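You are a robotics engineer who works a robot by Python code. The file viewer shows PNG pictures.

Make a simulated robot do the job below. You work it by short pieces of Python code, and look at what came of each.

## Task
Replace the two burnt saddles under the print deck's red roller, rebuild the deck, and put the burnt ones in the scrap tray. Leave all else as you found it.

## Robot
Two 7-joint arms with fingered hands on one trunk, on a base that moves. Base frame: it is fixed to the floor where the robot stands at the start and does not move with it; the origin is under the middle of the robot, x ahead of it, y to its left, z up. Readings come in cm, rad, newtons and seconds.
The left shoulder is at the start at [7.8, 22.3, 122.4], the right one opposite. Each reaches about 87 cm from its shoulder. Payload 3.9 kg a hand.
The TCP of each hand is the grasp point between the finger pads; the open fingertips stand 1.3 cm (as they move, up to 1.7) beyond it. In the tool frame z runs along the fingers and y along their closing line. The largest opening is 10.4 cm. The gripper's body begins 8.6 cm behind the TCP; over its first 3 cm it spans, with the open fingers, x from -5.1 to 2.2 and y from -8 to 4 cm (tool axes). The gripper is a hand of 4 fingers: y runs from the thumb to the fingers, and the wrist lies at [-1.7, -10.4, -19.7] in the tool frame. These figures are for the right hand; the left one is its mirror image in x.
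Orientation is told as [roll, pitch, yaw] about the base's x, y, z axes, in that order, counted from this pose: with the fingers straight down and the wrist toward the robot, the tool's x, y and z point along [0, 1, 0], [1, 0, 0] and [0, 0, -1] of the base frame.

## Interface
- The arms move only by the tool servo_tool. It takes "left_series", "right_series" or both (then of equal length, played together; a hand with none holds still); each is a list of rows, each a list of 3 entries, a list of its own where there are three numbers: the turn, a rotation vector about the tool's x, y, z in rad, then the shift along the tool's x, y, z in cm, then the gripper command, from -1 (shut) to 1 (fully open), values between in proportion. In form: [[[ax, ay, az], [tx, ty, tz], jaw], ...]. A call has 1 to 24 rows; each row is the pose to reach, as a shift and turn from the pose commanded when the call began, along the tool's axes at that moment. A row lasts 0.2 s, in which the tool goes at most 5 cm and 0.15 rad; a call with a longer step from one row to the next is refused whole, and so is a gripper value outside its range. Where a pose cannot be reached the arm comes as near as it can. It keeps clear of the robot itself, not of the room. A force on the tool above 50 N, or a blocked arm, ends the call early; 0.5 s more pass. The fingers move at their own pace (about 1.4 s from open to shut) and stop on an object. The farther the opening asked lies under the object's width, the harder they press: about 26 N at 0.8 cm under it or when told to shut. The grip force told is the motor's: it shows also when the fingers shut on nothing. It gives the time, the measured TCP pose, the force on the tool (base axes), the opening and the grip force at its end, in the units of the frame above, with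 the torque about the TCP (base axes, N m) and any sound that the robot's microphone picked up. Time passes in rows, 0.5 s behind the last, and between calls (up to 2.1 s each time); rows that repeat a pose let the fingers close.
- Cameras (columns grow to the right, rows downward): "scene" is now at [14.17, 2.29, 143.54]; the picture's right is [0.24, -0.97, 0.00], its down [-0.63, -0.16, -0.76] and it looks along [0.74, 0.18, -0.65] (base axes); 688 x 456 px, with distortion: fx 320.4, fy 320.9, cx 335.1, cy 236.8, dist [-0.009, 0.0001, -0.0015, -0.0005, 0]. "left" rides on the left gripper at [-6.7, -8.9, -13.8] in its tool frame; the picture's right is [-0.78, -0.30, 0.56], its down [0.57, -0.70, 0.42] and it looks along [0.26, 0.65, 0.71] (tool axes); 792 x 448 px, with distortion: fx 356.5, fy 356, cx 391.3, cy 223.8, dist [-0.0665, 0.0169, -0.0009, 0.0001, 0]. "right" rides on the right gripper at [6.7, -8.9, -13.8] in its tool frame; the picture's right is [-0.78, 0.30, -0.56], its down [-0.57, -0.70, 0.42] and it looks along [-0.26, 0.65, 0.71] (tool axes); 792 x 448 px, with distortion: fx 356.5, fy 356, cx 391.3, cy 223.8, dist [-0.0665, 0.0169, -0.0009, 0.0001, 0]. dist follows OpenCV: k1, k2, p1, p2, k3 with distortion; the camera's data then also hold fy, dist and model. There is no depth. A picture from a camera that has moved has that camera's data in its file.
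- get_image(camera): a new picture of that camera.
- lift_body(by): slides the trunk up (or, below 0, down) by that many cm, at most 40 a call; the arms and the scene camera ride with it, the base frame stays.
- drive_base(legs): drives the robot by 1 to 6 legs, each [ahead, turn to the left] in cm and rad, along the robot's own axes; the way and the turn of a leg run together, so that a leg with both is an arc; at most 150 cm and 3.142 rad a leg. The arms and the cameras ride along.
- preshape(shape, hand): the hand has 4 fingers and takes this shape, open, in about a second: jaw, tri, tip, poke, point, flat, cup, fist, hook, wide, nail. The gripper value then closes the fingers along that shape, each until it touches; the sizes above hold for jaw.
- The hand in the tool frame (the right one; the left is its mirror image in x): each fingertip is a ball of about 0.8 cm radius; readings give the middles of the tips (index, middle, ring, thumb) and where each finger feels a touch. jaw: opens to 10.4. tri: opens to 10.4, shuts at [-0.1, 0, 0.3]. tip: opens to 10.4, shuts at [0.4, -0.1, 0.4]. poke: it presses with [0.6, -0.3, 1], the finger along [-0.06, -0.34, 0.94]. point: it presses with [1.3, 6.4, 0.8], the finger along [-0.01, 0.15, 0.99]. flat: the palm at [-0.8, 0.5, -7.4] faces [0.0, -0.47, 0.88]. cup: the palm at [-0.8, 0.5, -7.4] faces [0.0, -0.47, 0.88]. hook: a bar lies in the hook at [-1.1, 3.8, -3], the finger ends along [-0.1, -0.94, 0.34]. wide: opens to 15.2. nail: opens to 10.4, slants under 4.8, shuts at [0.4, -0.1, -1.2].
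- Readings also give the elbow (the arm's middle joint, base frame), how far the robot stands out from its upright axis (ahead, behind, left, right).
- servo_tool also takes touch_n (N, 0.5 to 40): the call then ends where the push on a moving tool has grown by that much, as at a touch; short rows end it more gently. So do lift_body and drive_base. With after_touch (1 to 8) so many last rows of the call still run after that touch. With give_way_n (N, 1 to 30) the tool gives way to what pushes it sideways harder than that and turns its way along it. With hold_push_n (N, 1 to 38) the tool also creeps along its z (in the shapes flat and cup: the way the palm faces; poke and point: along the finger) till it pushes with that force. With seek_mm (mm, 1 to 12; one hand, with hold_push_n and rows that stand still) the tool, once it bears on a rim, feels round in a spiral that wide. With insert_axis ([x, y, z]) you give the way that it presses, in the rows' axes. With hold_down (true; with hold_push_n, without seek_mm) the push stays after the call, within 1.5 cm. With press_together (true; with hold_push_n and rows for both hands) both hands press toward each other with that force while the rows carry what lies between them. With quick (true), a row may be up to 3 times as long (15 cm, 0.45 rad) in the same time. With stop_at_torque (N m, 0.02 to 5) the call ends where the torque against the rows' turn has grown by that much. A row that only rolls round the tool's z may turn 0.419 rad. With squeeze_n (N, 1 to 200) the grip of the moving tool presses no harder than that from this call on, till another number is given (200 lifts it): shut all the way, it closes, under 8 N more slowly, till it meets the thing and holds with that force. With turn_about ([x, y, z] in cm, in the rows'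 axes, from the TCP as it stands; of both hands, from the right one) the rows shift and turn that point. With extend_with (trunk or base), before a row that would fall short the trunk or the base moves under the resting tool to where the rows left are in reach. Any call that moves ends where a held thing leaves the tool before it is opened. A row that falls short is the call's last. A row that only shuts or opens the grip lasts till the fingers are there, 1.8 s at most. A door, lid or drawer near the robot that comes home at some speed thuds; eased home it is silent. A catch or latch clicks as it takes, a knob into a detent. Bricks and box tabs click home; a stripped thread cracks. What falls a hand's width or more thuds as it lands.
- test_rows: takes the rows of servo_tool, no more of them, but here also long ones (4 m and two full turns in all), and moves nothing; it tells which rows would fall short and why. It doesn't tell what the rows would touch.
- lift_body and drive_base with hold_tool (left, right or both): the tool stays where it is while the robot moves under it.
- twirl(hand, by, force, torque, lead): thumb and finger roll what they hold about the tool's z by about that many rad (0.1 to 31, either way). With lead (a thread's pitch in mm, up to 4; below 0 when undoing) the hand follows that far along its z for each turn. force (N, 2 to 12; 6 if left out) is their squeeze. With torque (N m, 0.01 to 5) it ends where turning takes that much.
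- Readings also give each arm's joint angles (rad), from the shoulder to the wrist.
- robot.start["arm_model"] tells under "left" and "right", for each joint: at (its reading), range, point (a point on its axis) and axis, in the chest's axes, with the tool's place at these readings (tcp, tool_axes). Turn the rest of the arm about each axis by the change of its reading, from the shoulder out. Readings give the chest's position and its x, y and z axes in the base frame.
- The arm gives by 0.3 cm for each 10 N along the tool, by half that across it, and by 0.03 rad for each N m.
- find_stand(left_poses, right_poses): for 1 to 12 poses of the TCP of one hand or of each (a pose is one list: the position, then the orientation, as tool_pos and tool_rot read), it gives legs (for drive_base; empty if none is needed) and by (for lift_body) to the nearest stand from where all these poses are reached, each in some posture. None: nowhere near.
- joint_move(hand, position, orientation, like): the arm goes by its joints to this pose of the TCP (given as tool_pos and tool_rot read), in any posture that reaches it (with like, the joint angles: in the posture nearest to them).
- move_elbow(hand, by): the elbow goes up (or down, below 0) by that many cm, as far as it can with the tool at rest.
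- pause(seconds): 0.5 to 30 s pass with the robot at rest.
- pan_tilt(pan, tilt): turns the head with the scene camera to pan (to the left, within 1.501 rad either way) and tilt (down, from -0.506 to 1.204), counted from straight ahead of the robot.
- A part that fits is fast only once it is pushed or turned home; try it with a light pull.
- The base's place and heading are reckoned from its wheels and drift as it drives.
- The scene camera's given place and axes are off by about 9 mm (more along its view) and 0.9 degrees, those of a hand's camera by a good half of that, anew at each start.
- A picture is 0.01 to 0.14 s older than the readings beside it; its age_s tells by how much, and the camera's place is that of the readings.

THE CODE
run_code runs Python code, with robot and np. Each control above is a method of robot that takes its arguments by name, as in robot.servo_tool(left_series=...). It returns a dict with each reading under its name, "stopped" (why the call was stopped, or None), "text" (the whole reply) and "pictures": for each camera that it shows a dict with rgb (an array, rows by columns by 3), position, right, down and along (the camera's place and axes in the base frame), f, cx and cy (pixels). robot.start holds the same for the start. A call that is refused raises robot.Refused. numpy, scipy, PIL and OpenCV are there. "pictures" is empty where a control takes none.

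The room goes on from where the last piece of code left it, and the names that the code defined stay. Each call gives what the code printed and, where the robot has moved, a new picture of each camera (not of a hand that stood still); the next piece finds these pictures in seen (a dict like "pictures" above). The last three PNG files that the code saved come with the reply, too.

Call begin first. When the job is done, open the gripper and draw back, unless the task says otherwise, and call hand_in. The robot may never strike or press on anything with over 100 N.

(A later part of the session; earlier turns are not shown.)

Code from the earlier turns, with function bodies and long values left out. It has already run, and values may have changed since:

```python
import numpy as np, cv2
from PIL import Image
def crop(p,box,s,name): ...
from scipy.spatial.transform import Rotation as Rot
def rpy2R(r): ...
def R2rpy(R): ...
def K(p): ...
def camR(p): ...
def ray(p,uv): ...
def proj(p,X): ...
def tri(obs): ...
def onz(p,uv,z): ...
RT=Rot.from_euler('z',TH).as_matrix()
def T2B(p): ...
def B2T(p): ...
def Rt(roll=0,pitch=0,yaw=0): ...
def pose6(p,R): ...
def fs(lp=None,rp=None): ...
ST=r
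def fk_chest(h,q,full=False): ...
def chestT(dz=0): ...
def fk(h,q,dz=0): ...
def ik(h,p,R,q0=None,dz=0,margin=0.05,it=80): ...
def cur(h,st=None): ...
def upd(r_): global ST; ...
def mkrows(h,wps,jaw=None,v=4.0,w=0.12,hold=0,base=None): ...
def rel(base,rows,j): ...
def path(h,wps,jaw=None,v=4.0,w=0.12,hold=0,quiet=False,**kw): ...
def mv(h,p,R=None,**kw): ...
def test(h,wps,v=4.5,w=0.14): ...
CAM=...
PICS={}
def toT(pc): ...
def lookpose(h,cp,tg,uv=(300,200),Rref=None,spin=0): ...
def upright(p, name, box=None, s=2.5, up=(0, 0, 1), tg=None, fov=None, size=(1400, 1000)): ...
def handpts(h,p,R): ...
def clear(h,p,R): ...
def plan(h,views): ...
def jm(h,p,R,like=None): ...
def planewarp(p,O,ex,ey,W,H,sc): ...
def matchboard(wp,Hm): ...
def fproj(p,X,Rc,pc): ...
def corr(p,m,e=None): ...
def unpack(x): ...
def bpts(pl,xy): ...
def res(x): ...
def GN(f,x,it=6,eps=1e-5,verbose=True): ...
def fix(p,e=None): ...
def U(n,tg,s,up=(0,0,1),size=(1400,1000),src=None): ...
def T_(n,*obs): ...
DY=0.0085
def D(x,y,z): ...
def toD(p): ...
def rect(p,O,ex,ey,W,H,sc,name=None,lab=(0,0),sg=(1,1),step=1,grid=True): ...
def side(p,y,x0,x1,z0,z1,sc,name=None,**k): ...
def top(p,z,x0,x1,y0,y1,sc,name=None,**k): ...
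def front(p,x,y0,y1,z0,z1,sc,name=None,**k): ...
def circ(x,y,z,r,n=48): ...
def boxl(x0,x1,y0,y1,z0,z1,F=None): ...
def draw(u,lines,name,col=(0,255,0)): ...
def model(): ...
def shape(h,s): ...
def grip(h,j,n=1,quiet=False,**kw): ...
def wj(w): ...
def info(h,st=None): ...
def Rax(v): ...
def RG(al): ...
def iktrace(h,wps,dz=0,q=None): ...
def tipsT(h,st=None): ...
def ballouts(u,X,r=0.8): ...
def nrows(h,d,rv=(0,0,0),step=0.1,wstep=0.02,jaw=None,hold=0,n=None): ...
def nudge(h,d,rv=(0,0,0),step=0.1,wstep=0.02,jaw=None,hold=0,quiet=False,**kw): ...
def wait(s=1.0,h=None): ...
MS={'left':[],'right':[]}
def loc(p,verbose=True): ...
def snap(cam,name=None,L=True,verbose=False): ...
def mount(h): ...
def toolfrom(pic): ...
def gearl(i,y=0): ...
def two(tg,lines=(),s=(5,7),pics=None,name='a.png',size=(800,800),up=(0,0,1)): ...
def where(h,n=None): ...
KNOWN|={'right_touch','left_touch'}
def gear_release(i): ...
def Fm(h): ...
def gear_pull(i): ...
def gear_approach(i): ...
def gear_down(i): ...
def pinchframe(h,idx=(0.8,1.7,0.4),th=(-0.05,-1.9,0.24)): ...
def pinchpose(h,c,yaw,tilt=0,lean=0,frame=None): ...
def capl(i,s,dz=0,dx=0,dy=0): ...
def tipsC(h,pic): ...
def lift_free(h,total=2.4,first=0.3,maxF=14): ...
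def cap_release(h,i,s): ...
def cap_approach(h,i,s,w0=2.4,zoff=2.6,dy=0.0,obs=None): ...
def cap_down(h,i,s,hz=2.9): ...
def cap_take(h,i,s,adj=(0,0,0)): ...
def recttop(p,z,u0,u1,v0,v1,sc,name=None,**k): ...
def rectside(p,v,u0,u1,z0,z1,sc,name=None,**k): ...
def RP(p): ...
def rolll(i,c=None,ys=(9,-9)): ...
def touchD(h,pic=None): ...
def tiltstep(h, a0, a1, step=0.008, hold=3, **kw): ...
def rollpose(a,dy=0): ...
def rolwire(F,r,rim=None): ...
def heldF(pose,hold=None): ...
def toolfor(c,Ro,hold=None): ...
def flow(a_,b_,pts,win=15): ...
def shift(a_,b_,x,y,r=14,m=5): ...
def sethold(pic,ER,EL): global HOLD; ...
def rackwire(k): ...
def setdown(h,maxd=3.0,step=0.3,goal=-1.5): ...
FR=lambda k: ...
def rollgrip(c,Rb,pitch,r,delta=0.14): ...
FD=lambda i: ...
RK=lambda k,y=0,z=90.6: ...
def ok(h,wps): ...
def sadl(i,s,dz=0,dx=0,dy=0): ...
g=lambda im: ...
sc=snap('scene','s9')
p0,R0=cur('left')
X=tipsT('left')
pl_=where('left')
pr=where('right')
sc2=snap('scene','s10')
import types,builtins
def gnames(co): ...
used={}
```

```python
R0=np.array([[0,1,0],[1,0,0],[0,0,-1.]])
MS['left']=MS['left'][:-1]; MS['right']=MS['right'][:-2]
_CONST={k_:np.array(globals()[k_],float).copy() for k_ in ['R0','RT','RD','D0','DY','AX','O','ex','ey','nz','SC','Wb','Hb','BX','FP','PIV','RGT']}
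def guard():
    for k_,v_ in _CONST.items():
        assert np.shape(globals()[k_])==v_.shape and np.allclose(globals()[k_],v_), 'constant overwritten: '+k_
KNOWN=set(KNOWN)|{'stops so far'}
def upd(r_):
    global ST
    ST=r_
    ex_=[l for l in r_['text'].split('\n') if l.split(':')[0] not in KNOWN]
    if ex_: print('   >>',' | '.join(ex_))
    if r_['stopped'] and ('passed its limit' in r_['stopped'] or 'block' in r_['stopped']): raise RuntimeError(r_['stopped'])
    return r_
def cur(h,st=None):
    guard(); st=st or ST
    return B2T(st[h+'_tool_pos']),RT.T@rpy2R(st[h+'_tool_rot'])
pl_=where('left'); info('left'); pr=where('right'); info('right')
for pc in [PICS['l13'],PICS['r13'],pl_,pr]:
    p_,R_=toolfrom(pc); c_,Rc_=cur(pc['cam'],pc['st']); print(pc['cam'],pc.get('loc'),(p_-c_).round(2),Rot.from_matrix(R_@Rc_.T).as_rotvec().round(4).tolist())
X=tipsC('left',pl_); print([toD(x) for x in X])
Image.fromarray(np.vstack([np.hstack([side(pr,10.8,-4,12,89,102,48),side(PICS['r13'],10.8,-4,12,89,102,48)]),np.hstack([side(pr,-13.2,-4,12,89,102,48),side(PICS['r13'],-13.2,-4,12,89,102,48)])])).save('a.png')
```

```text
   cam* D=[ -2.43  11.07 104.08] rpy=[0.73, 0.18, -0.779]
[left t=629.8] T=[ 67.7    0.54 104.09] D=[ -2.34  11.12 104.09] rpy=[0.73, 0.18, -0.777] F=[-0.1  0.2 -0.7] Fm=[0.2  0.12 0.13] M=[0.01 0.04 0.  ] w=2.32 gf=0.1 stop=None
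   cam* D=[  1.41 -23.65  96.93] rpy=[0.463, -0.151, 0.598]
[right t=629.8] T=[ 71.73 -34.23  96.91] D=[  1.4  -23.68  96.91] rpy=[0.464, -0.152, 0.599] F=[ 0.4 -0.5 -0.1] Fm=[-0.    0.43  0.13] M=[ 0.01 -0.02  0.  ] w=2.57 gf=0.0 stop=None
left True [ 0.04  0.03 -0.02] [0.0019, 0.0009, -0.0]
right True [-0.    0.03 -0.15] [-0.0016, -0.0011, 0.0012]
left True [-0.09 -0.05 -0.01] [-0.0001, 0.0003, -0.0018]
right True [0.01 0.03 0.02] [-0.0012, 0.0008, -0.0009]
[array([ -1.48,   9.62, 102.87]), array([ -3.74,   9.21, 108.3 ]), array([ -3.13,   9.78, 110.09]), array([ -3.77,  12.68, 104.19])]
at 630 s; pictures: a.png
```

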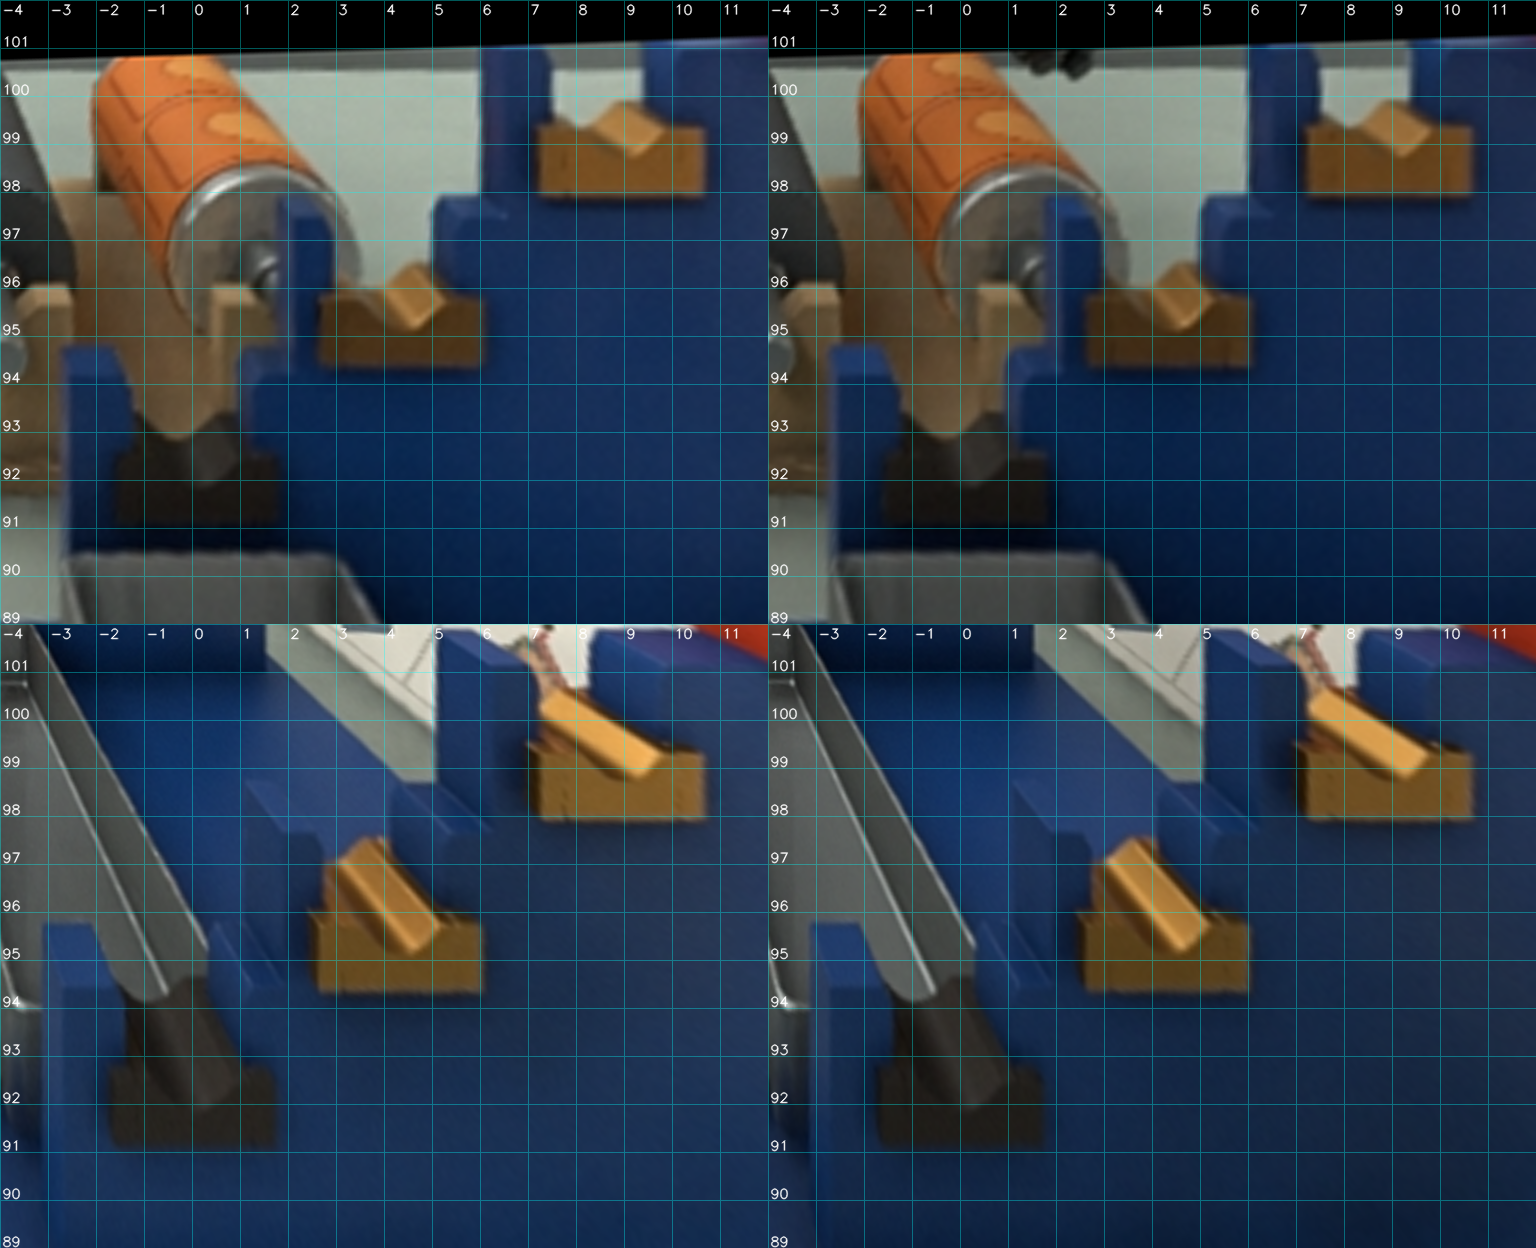

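```python
RR=[2.4,2.7,2.95]
frL=pinchframe('left',(0.87,1.92,0.42),(0.0,-2.12,0.28)); frR=pinchframe('right',(0.87,1.92,0.42),(0.0,-2.12,0.28))
print(ST['left_fingertips'],B2T(ST['left_elbow']))
qn=np.array([1.22,0.85,-2.1,1.76,-0.83,-0.52,1.63])
for c_,yw in [(D(0,12,91.8),-np.pi/2),(D(0,-12,91.8),-np.pi/2),((93.5,35.5,87),-1.42),((86,50,87),-1.2),((62,49,87),-1.2),((69,49,87),-1.2),((76,49,87),-1.2)]:
    p3,R3=pinchpose('left',np.array(c_),yw,0,0.6,frL)
    for dz in (0,-8,-16,-24):
        q,e1,e2=ik('left',p3,R3,q0=qn,dz=dz); print(np.round(c_,0),yw,dz,q.round(2),round(e1,2),round(e2,3),fk('left',q,dz)[2][3].round(1),(p3+R3@CAM['left']['p']).round(1))
```

```text
[[-0.86, 1.88, 0.43], [1.14, -0.37, -4.64], [2.94, -0.67, -5.4], [-0.04, -2.08, 0.32]] [ 58.97  21.07 146.78]
[70.  1. 92.] -1.5707963267948966 0 [ 1.21  0.84 -2.1   1.75 -0.85 -0.51  1.63] 0.0 0.0 [ 55.   37.  131.9] [55.8  9.2 98.8]
[70.  1. 92.] -1.5707963267948966 -8 [ 1.41  0.97 -2.15  1.99 -0.65 -0.51  1.51] 0.0 0.0 [ 54.8  38.6 130.2] [55.8  9.2 98.8]
[70.  1. 92.] -1.5707963267948966 -16 [ 1.64  1.1  -2.2   2.18 -0.46 -0.47  1.42] 0.0 0.0 [ 53.2  39.8 128.6] [55.8  9.2 98.8]
[70.  1. 92.] -1.5707963267948966 -24 [ 1.92  1.21 -2.27  2.32 -0.24 -0.4   1.33] 0.0 0.0 [ 50.   40.5 126.7] [55.8  9.2 98.8]
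[ 70. -23.  92.] -1.5707963267948966 0 [ 1.31  0.12 -2.06  1.33 -0.2  -0.61  1.37] 0.0 0.0 [ 57.7  16.9 128. ] [ 56.  -14.8  98.8]
[ 70. -23.  92.] -1.5707963267948966 -8 [ 1.52  0.22 -2.03  1.58 -0.02 -0.68  1.32] 0.0 0.0 [ 59.6  17.8 126.9] [ 56.  -14.8  98.8]
[ 70. -23.  92.] -1.5707963267948966 -16 [ 1.74  0.32 -1.99  1.77  0.16 -0.69  1.29] 0.0 0.0 [ 59.8  18.4 126.1] [ 56.  -14.8  98.8]
[ 70. -23.  92.] -1.5707963267948966 -24 [ 1.96  0.41 -1.96  1.89  0.35 -0.64  1.27] 0.0 0.0 [ 58.3  19.  125.3] [ 56.  -14.8  98.8]
[94. 36. 87.] -1.42 0 [ 1.26  0.76 -2.52  0.81 -1.63 -0.67  2.95] 4.74 0.21 [ 55.7  35.6 131.6] [78.3 41.  94. ]
[94. 36. 87.] -1.42 -8 [ 1.45  0.9  -2.52  1.03 -1.7  -0.63  2.95] 3.94 0.21 [ 55.4  37.6 129.9] [78.3 41.  94. ]
[94. 36. 87.] -1.42 -16 [ 0.68  0.97 -0.8   0.87 -0.83  0.74  1.04] 0.0 0.0 [ 47.1  42.8 109.7] [78.3 41.  94. ]
[94. 36. 87.] -1.42 -24 [ 0.79  1.15 -0.91  1.03 -0.77  0.74  1.19] 0.0 0.0 [ 46.6  45.4 106.8] [78.3 41.  94. ]
[86 50 87] -1.2 0 [ 1.17  0.98 -2.52  0.86 -1.6  -0.74  2.95] 4.12 0.189 [ 51.7  41.4 132.2] [70. 52. 94.]
[86 50 87] -1.2 -8 [ 1.37  1.16 -2.52  1.08 -1.72 -0.67  2.95] 3.47 0.191 [ 50.4  43.5 130.5] [70. 52. 94.]
[86 50 87] -1.2 -16 [ 1.57  1.34 -2.52  1.28 -1.83 -0.56  2.95] 3.59 0.221 [ 47.4  45.3 127.7] [70. 52. 94.]
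[86 50 87] -1.2 -24 [ 1.77  1.5  -2.52  1.44 -1.92 -0.41  2.95] 4.35 0.275 [ 43.5  46.7 123.1] [70. 52. 94.]
[62 49 87] -1.2 0 [ 0.95  1.45 -2.26  1.3  -2.01 -0.86  2.87] 0.0 0.0 [ 40.9  49.2 136.2] [46. 51. 94.]
[62 49 87] -1.2 -8 [ 1.36  1.7  -2.52  1.55 -2.18 -0.75  2.95] 0.12 0.007 [ 37.2  49.8 135.3] [46. 51. 94.]
[62 49 87] -1.2 -16 [-1.04  2.52 -0.35  1.66 -1.71 -1.05  2.95] 0.2 0.011 [ 43.   42.9 134.7] [46. 51. 94.]
[62 49 87] -1.2 -24 [-0.55  2.52 -0.68  1.87 -1.82 -0.99  2.95] 1.59 0.084 [ 38.2  41.7 132.2] [46. 51. 94.]
[69 49 87] -1.2 0 [ 1.14  1.24 -2.52  1.14 -1.83 -0.9   2.95] 0.18 0.01 [ 46.6  46.2 135.3] [53. 51. 94.]
[69 49 87] -1.2 -8 [ 1.38  1.52 -2.52  1.43 -2.03 -0.74  2.95] 0.71 0.043 [ 41.9  48.5 134.1] [53. 51. 94.]
[69 49 87] -1.2 -16 [ 1.59  1.78 -2.52  1.64 -2.2  -0.56  2.95] 2.59 0.126 [ 35.5  49.7 129.2] [53. 51. 94.]
[69 49 87] -1.2 -24 [-0.69  2.52 -0.44  1.77 -1.72 -0.88  2.95] 2.35 0.136 [ 40.3  41.7 130.9] [53. 51. 94.]
[76 49 87] -1.2 0 [ 1.16  1.13 -2.52  1.04 -1.73 -0.83  2.95] 1.45 0.077 [ 49.   44.3 134.2] [60. 51. 94.]
[76 49 87] -1.2 -8 [ 1.39  1.36 -2.52  1.3  -1.9  -0.71  2.95] 1.51 0.093 [ 46.   46.7 132.8] [60. 51. 94.]
[76 49 87] -1.2 -16 [ 1.6   1.59 -2.52  1.51 -2.04 -0.55  2.95] 2.5 0.149 [ 40.9  48.4 129.1] [60. 51. 94.]
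[76 49 87] -1.2 -24 [ 1.8   1.78 -2.52  1.67 -2.13 -0.37  2.95] 4.6 0.232 [ 36.   49.3 122.6] [60. 51. 94.]
at 630 s; pictures: none, as the robot has not moved
```

```python
def sadpose(h,s,z,yaw=None,lean=0.6,dx=0,dy=0):
    yaw=(-np.pi/2 if h=='left' else np.pi/2)+DY if yaw is None else yaw
    return pinchpose(h,D(dx,12*s+dy,z),yaw,0,lean,frL if h=='left' else frR)
pa,Ra=sadpose('left',1,91.8)
W=[(pa+[-2,0,11],Ra),(pa+[0,0,5],Ra)]
assert ok('left',W+[(pa,Ra)])
path('left',W,v=1.5,w=0.07,hold=2,jaw=wj(3.3),touch_n=6)
print(ST['left_joint angles'],B2T(ST['left_elbow']),ST['left_fingertips'])
pl_=where('left'); pr=snap('right'); X=tipsC('left',pl_); print([toD(x) for x in X])
two(D(0,12,95),lambda u:ballouts(u,X)+sadl(0,1),s=(6,3.5),name='a.png')
```

```text
[left t=635.1] T=[70.23  1.46 97.41] D=[ 0.2  12.02 97.41] rpy=[0.583, -0.144, -1.404] F=[-1.  -0.9 -1. ] Fm=[ 0.59 -0.44 -0.22] M=[ 0.   -0.03  0.  ] w=3.0 gf=0.1 stop=None
[1.33, 0.922, -2.133, 1.911, -0.709, -0.525, 1.536] [ 55.02  38.15 136.  ] [[-0.92, 2.29, 0.52], [1.14, -0.37, -4.64], [2.94, -0.67, -5.4], [0.0, -2.46, 0.38]]
   cam* D=[ 0.04 12.09 97.3 ] rpy=[0.584, -0.144, -1.402]
[array([-0.05,  9.64, 96.69]), array([ -1.71,  12.83, 101.7 ]), array([ -0.72,  13.53, 103.26]), array([-0.14, 14.48, 96.63])]
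at 635 s; pictures: scene, left, a.png
```

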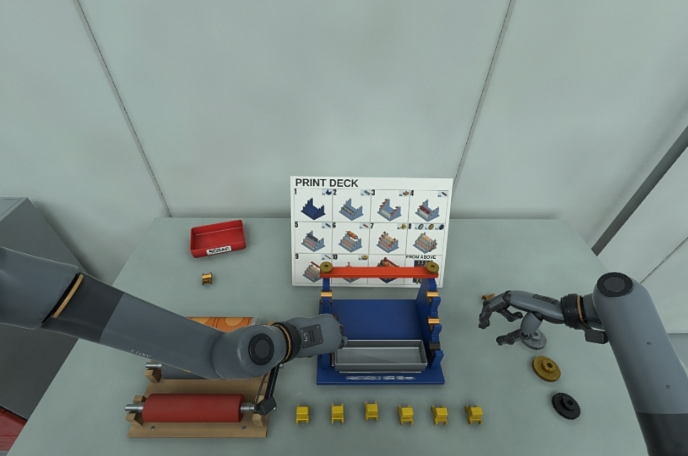

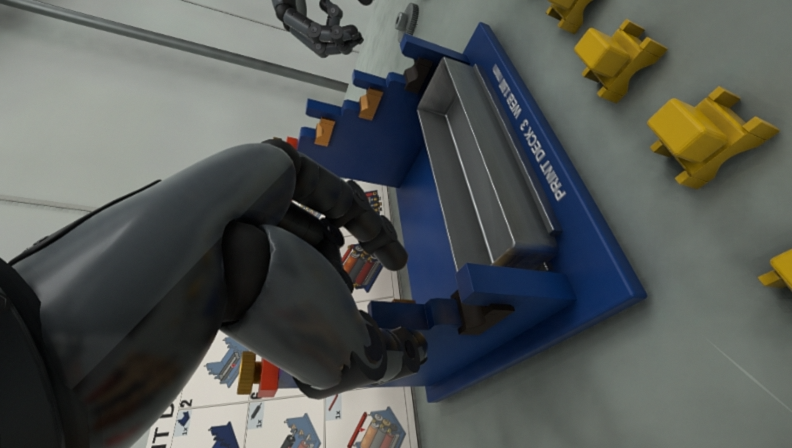

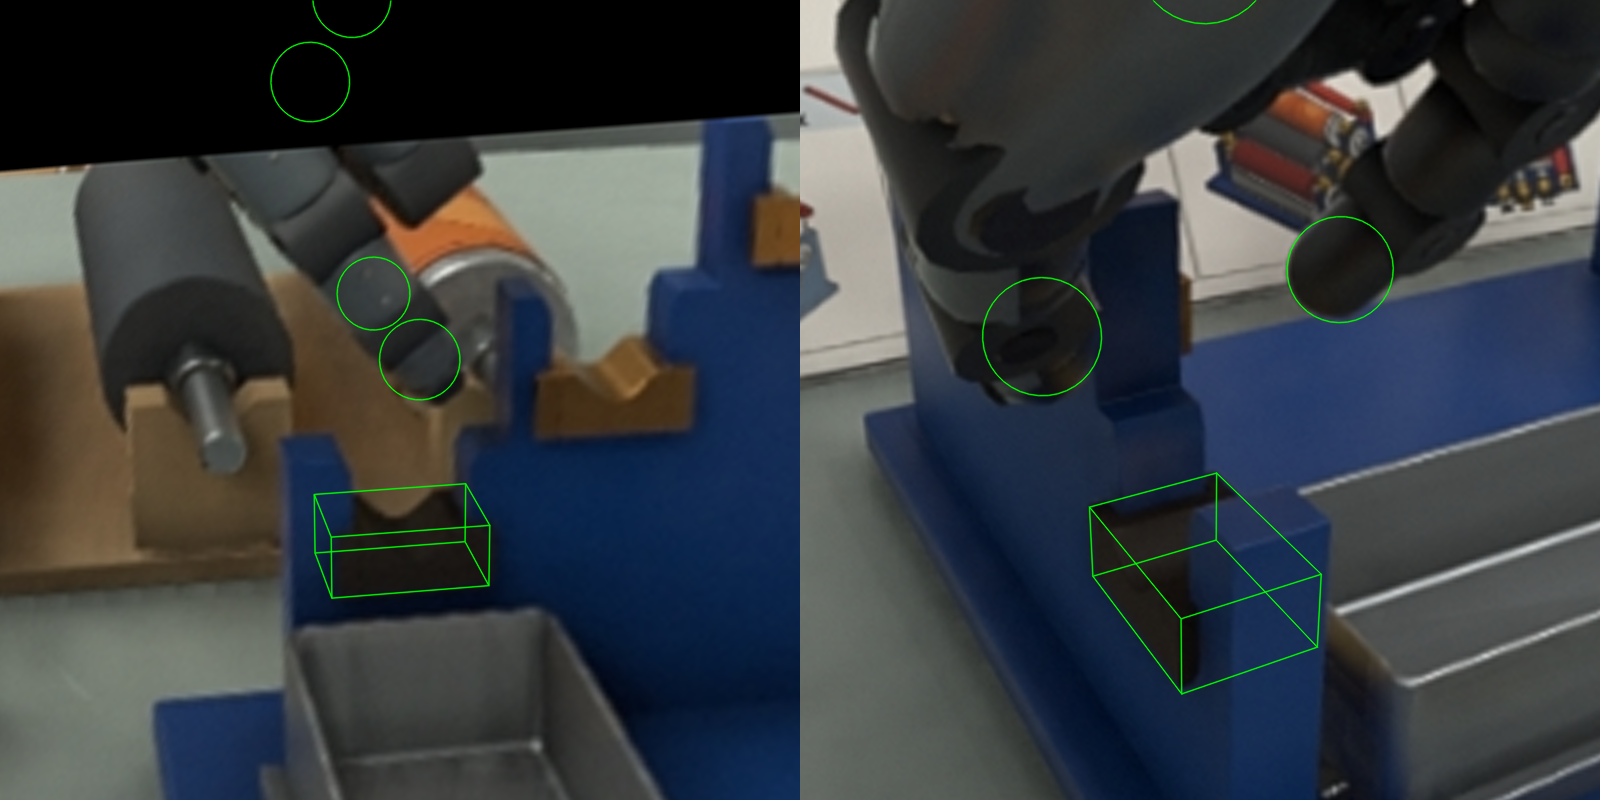

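```python
m=toD((X[0]+X[3])/2); print(m)
nudge('left',(0.02-m[0],12-m[1],-3.0),step=0.3,touch_n=3,hold=2)
if not ST['stopped']:
    pl_=where('left'); X=tipsC('left',pl_); m=toD((X[0]+X[3])/2); print(m)
    nudge('left',(0.02-m[0],12-m[1],91.82-m[2]),step=0.12,touch_n=2.5,hold=3)
pl_=where('left'); pr=snap('right'); X=tipsC('left',pl_); print([toD(x) for x in X],ST.get('left_touch'))
two(D(0,12,93),lambda u:ballouts(u,X)+sadl(0,1),s=(7,3.5),name='a.png')
```

```text
[-0.09 12.06 96.66]
[left t=638.0] T=[70.22  1.27 94.45] D=[ 0.19 11.83 94.45] rpy=[0.585, -0.144, -1.403] F=[ 0.1 -0.7  1. ] Fm=[ 0.18 -0.28  0.05] M=[0.01 0.01 0.  ] w=3.0 gf=0.0 stop=None
   cam* D=[ 0.12 11.86 94.33] rpy=[0.585, -0.144, -1.401]
[-0.01 11.83 93.69]
[left t=642.0] T=[70.29  1.58 92.56] D=[ 0.27 12.13 92.56] rpy=[0.585, -0.142, -1.403] F=[ 0.6 -0.3 -0.5] Fm=[-0.06  0.31 -0.03] M=[-0.01  0.01  0.03] w=3.0 gf=0.1 stop=None
   cam* D=[ 0.2  12.1  92.49] rpy=[0.583, -0.145, -1.403]
[array([ 0.1 ,  9.65, 91.89]), array([-1.55, 12.85, 96.89]), array([-0.56, 13.55, 98.46]), array([ 0.03, 14.49, 91.82])] None
at 642 s; pictures: scene, left, a.png
```

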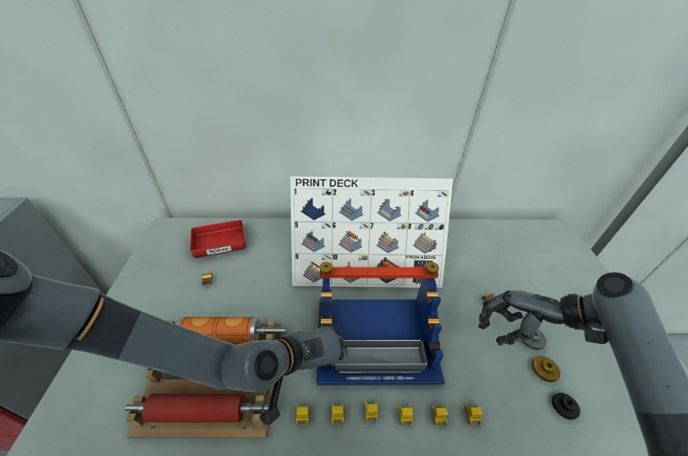

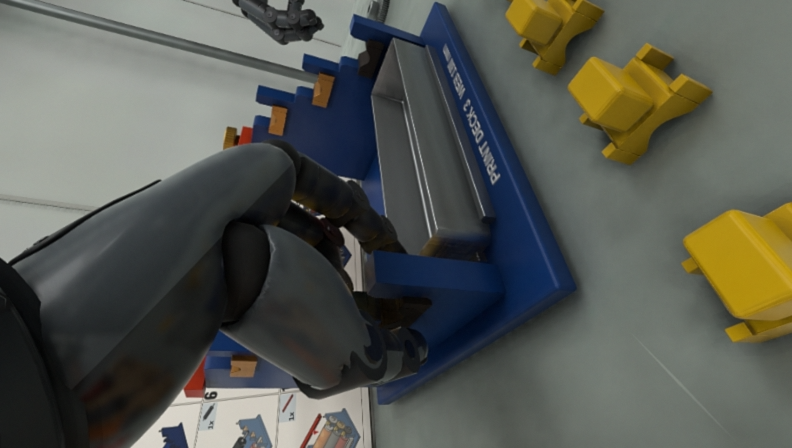

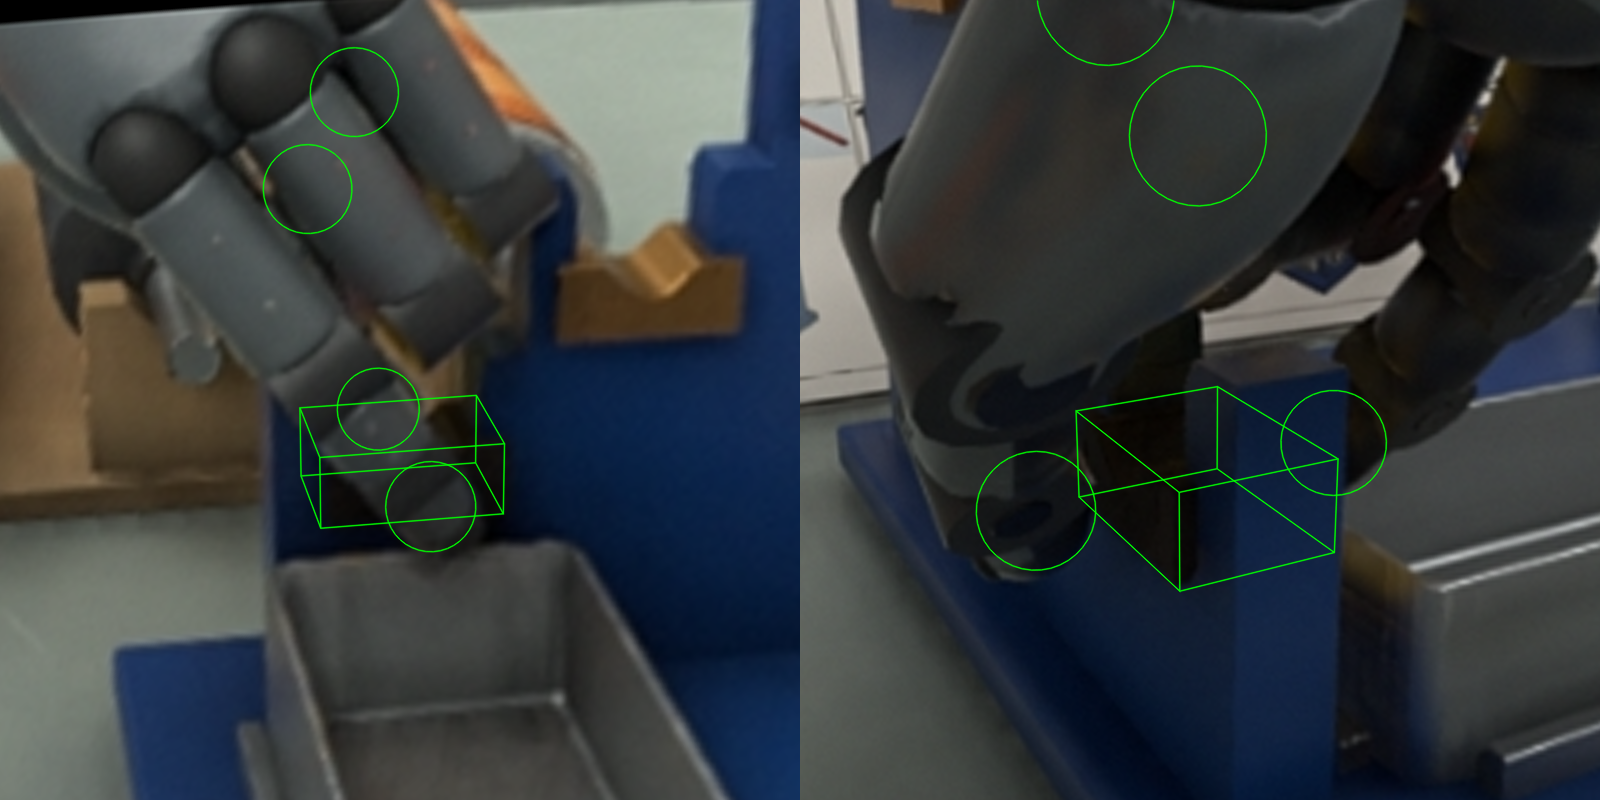

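```python
nudge('left',(-0.08,-0.06,-0.05),step=0.07,hold=2,quiet=True)
grip('left',-1,n=5,squeeze_n=16); print(ST.get('left_touch')); touchD('left'); z0_=cur('left')[0][2]
assert ST['left_grip_width']>1.7
for k in range(8):
    nudge('left',(0,0,0.25),step=0.08,hold=3,touch_n=12); f_=Fm('left')
    if f_[2]<-13: print('hard'); break
    if k>=2 and f_[2]>-2.0: break
print(ST['left_fingertips'],ST.get('left_touch'))
pl_=where('left'); pr=snap('right'); X=tipsC('left',pl_); dz_=cur('left')[0][2]-z0_; print(dz_)
two(D(0,12,93),lambda u:ballouts(u,X)+sadl(0,1,dz_),s=(7,3.5),name='a.png')
```

```text
[left t=644.8] T=[70.22  1.47 92.52] D=[ 0.19 12.03 92.52] rpy=[0.585, -0.146, -1.401] F=[-1.1 -1.4  1.5] Fm=[-0.34 -0.79  0.74] M=[0.01 0.01 0.12] w=1.72 gf=15.7 stop=None
   tips [[-0.81, 1.6, 0.41], [0.96, -0.31, -5.69], [2.99, -0.58, -6.42], [0.12, -1.69, 0.15]]
[[-0.76, 1.14, 0.51], None, None, [-0.04, -1.19, 0.58]]
touch [[0.05, 10.74, 91.85], None, None, [0.3, 13.17, 91.85]]
[left t=646.4] T=[70.21  1.47 92.96] D=[ 0.18 12.03 92.96] rpy=[0.585, -0.143, -1.398] F=[-0.7 -2.9  3.6] Fm=[-1.92 -1.46  3.81] M=[ 0.05 -0.    0.16] w=1.45 gf=15.8 stop=None
[left t=648.0] T=[70.22  1.54 93.02] D=[ 0.19 12.1  93.02] rpy=[0.584, -0.145, -1.402] F=[-2.4 -2.   2.1] Fm=[-1.67 -2.33  0.96] M=[-0.03  0.02  0.03] w=1.36 gf=15.5 stop=None
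[left t=649.6] T=[70.13  1.4  93.33] D=[ 0.1  11.96 93.33] rpy=[0.584, -0.143, -1.403] F=[-1.  -0.9 -1.4] Fm=[-0.94 -1.03 -1.23] M=[-0.01  0.01  0.02] w=1.3 gf=15.9 stop=None
[[-0.79, 1.01, 0.37], [1.05, -0.19, -5.67], [3.0, -0.4, -6.37], [0.06, -1.11, 0.0]] [[-0.39, 1.1, 0.97], None, None, [-0.34, -1.33, 1.09]]
   cam* D=[ 0.16 11.97 93.24] rpy=[0.585, -0.144, -1.401]
0.8100000000000023
at 650 s; pictures: scene, left, a.png
```

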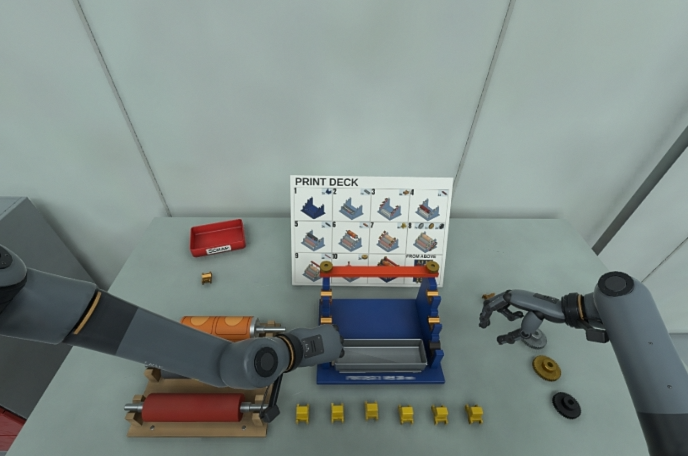

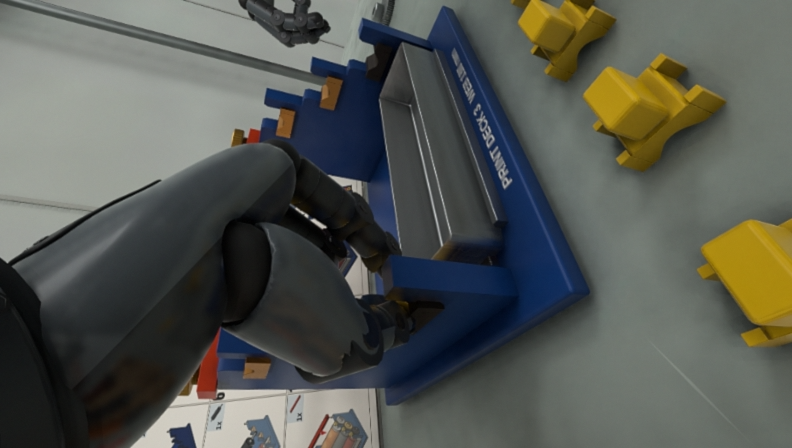

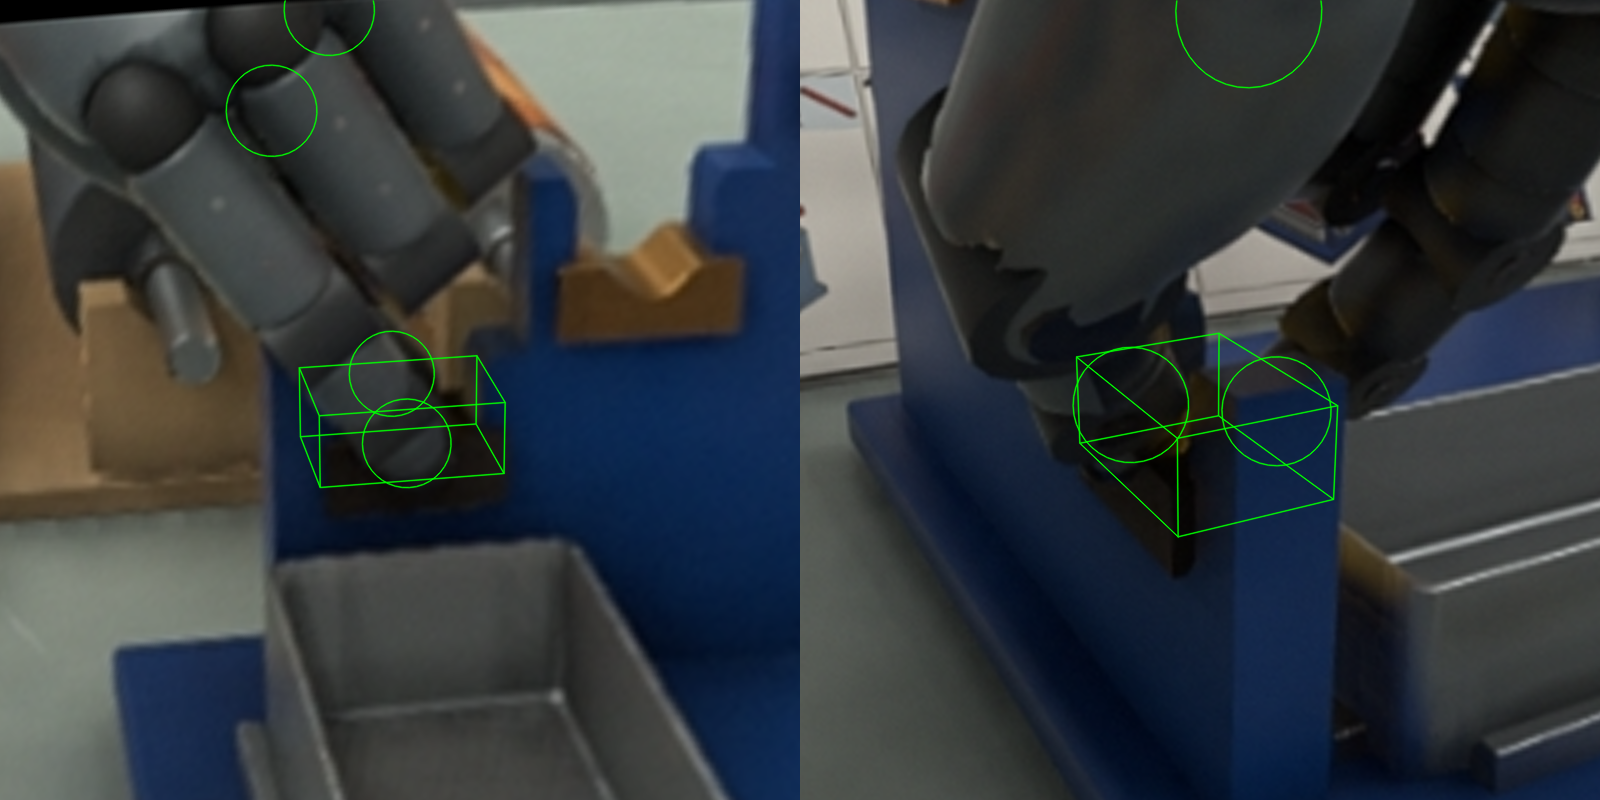

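```python
touchD('left',pl_)
nudge('left',(0,0,-0.3),step=0.08,hold=2,touch_n=4)
grip('left',wj(3.3),n=2)
pl_=where('left'); X=tipsC('left',pl_); m=toD((X[0]+X[3])/2); print(m)
nudge('left',(-0.98-m[0],12-m[1],91.8-m[2]),step=0.12,touch_n=2.5,hold=3)
pl_=where('left'); pr=snap('right'); X=tipsC('left',pl_); print([toD(x) for x in X],ST.get('left_touch'))
two(D(0,12,93),lambda u:ballouts(u,X)+sadl(0,1),s=(7,3.5),name='a.png')
```

```text
touch [[0.57, 10.78, 92.39], None, None, [0.29, 13.16, 91.97]]
[left t=651.0] T=[70.22  1.35 93.08] D=[ 0.19 11.91 93.08] rpy=[0.584, -0.143, -1.403] F=[-0.4 -0.4  1.9] Fm=[-1.06 -0.83  1.9 ] M=[ 0.03 -0.01  0.01] w=1.3 gf=16.0 stop=None
[left t=652.2] T=[70.31  1.48 92.93] D=[ 0.28 12.04 92.93] rpy=[0.584, -0.143, -1.403] F=[-0.8 -0.3  0.3] Fm=[-0.18 -0.43  1.19] M=[0. 0. 0.] w=3.42 gf=0.1 stop=None
   tips [[-0.94, 2.34, 0.38], [1.06, -0.42, -4.6], [3.0, -0.71, -5.46], [0.06, -2.57, 0.23]]
   cam* D=[ 0.19 12.09 92.93] rpy=[0.584, -0.144, -1.403]
[-0.01 12.1  92.42]
[left t=655.0] T=[69.32  1.4  92.34] D=[-0.71 11.97 92.34] rpy=[0.584, -0.144, -1.404] F=[-0.6  0.2  0.1] Fm=[ 0.04  0.05 -0.12] M=[-0.04  0.01  0.04] w=3.42 gf=0.1 stop=None
   cam D=[-0.69 11.93 92.34] rpy=[0.584, -0.145, -1.402]
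[array([-0.87,  9.44, 91.85]), array([-2.49, 12.71, 96.66]), array([-1.45, 13.43, 98.38]), array([-0.92, 14.45, 91.81])] None
at 655 s; pictures: scene, left, a.png
```

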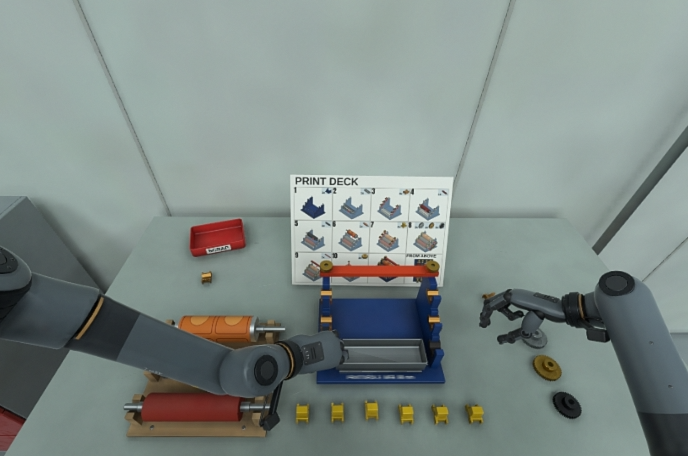

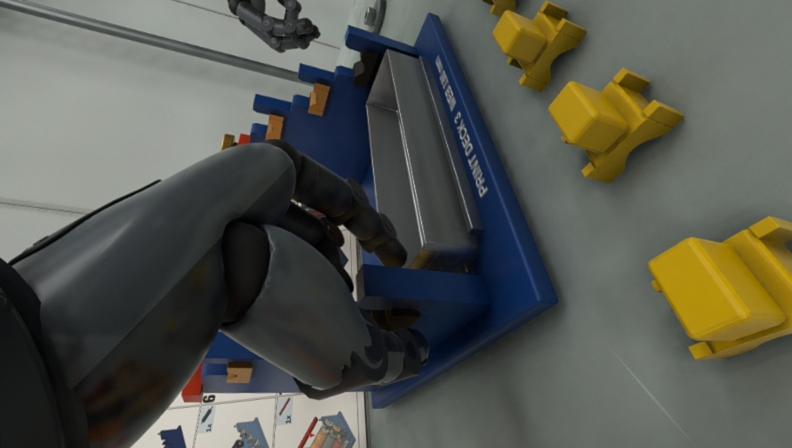

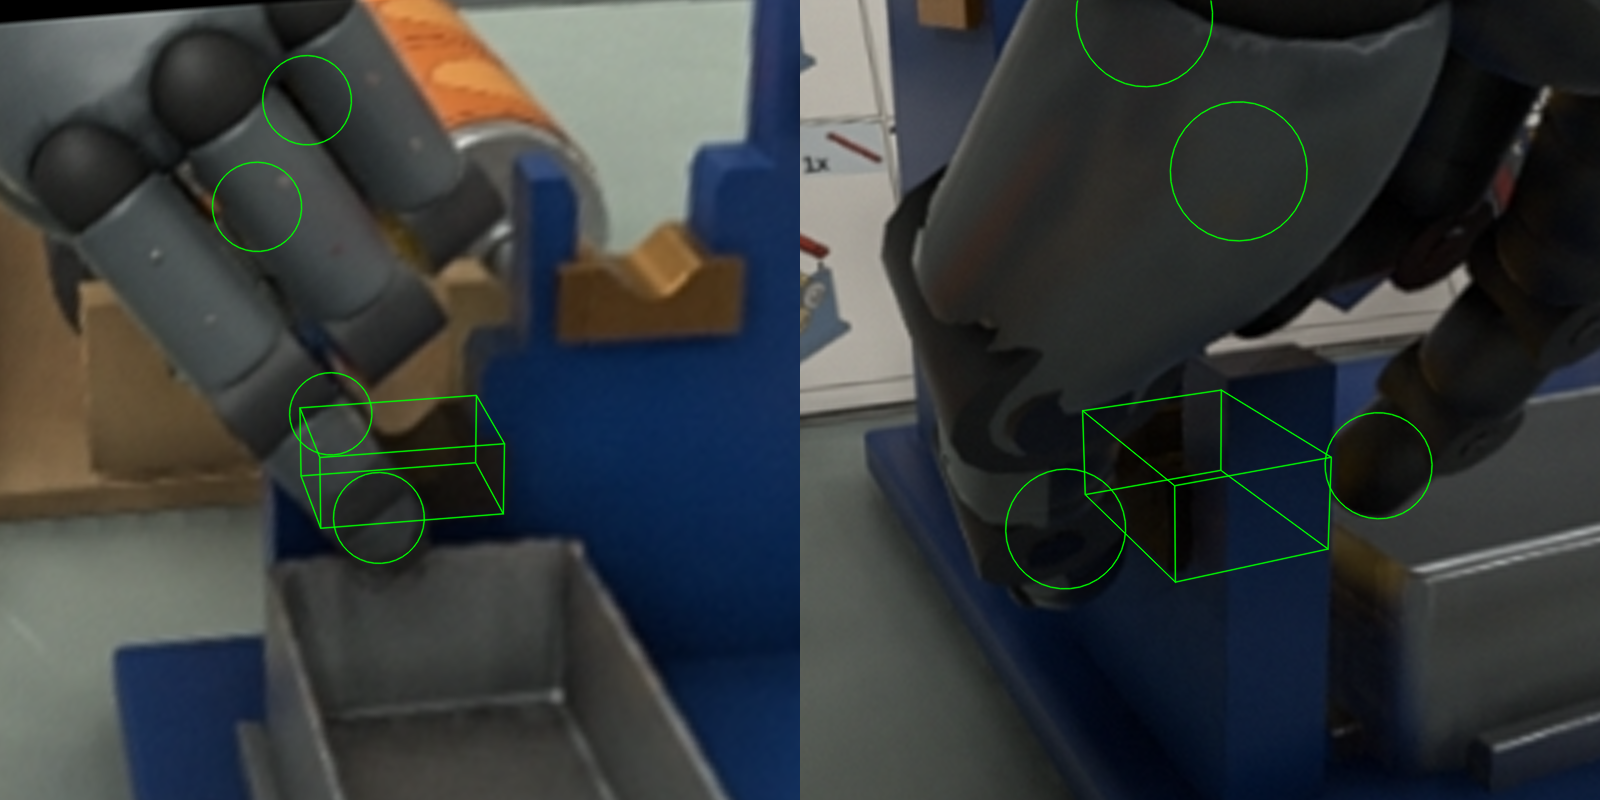

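```python
nudge('left',(-0.12,0.05,-0.13),step=0.07,hold=2,touch_n=2.5,quiet=True)
grip('left',-1,n=5,squeeze_n=13); touchD('left'); z0_=cur('left')[0][2]
assert ST['left_grip_width']>1.8
for k in range(4):
    nudge('left',(0,0,0.25),step=0.08,hold=3,touch_n=10); f_=Fm('left'); touchD('left')
    if f_[2]<-9 or ST['left_grip_width']<1.7: print('hard/slip'); break
print(ST['left_fingertips'],ST.get('left_touch'))
pl_=where('left'); pr=snap('right'); X=tipsC('left',pl_); dz_=cur('left')[0][2]-z0_; print(dz_)
two(D(0,12,93),lambda u:ballouts(u,X)+sadl(0,1,dz_),s=(7,3.5),name='a.png')
```

```text
[left t=658.7] T=[69.19  1.6  92.32] D=[-0.84 12.17 92.32] rpy=[0.584, -0.146, -1.402] F=[ 0.6 -1.3  0.9] Fm=[ 0.09 -0.16  1.41] M=[-0.2  -0.02  0.03] w=1.97 gf=13.2 stop=None
   tips [[-0.75, 1.73, 0.39], [1.13, -0.29, -5.73], [3.02, -0.49, -6.42], [-0.03, -1.8, 0.29]]
touch [[-0.78, 10.42, 91.22], None, None, [-0.96, 13.33, 91.89]]
[left t=660.3] T=[69.1  1.5 92.2] D=[-0.93 12.07 92.2 ] rpy=[0.583, -0.144, -1.405] F=[-0.5  0.1 -4.6] Fm=[-0.59 -0.3  -3.42] M=[-0.14 -0.    0.01] w=1.92 gf=12.2 stop=None
touch [[-0.84, 10.32, 91.13], None, None, [-1.03, 13.16, 91.77]]
[left t=661.9] T=[69.14  1.45 92.6 ] D=[-0.88 12.02 92.6 ] rpy=[0.584, -0.146, -1.402] F=[-1.3  0.8 -1.8] Fm=[-2.22  0.22 -2.92] M=[0.01 0.02 0.04] w=1.93 gf=12.8 stop=None
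touch [[-1.06, 10.77, 91.99], None, None, [-0.95, 13.19, 92.08]]
[left t=663.5] T=[69.18  1.47 92.96] D=[-0.85 12.04 92.96] rpy=[0.584, -0.142, -1.402] F=[-0.9  0.2 -1.6] Fm=[-0.92  0.91 -1.56] M=[0.01 0.01 0.05] w=1.93 gf=13.0 stop=None
touch [[-1.04, 10.82, 92.38], None, None, [-1.03, 13.22, 92.49]]
[left t=665.1] T=[69.18  1.4  93.09] D=[-0.85 11.96 93.09] rpy=[0.585, -0.144, -1.402] F=[-1.   1.  -1.8] Fm=[-0.78  1.09 -1.84] M=[0.03 0.05 0.04] w=1.93 gf=12.7 stop=None
touch [[-1.08, 10.78, 92.5], None, None, [-0.98, 13.08, 92.57]]
[[-0.72, 1.62, 0.38], [1.06, -0.22, -5.7], [3.02, -0.49, -6.42], [-0.03, -1.8, 0.29]] [[-0.76, 1.04, 0.39], None, None, [-0.15, -1.18, 0.32]]
   cam* D=[-0.93 12.   93.14] rpy=[0.583, -0.144, -1.401]
0.7700000000000102
at 665 s; pictures: scene, left, a.png
```

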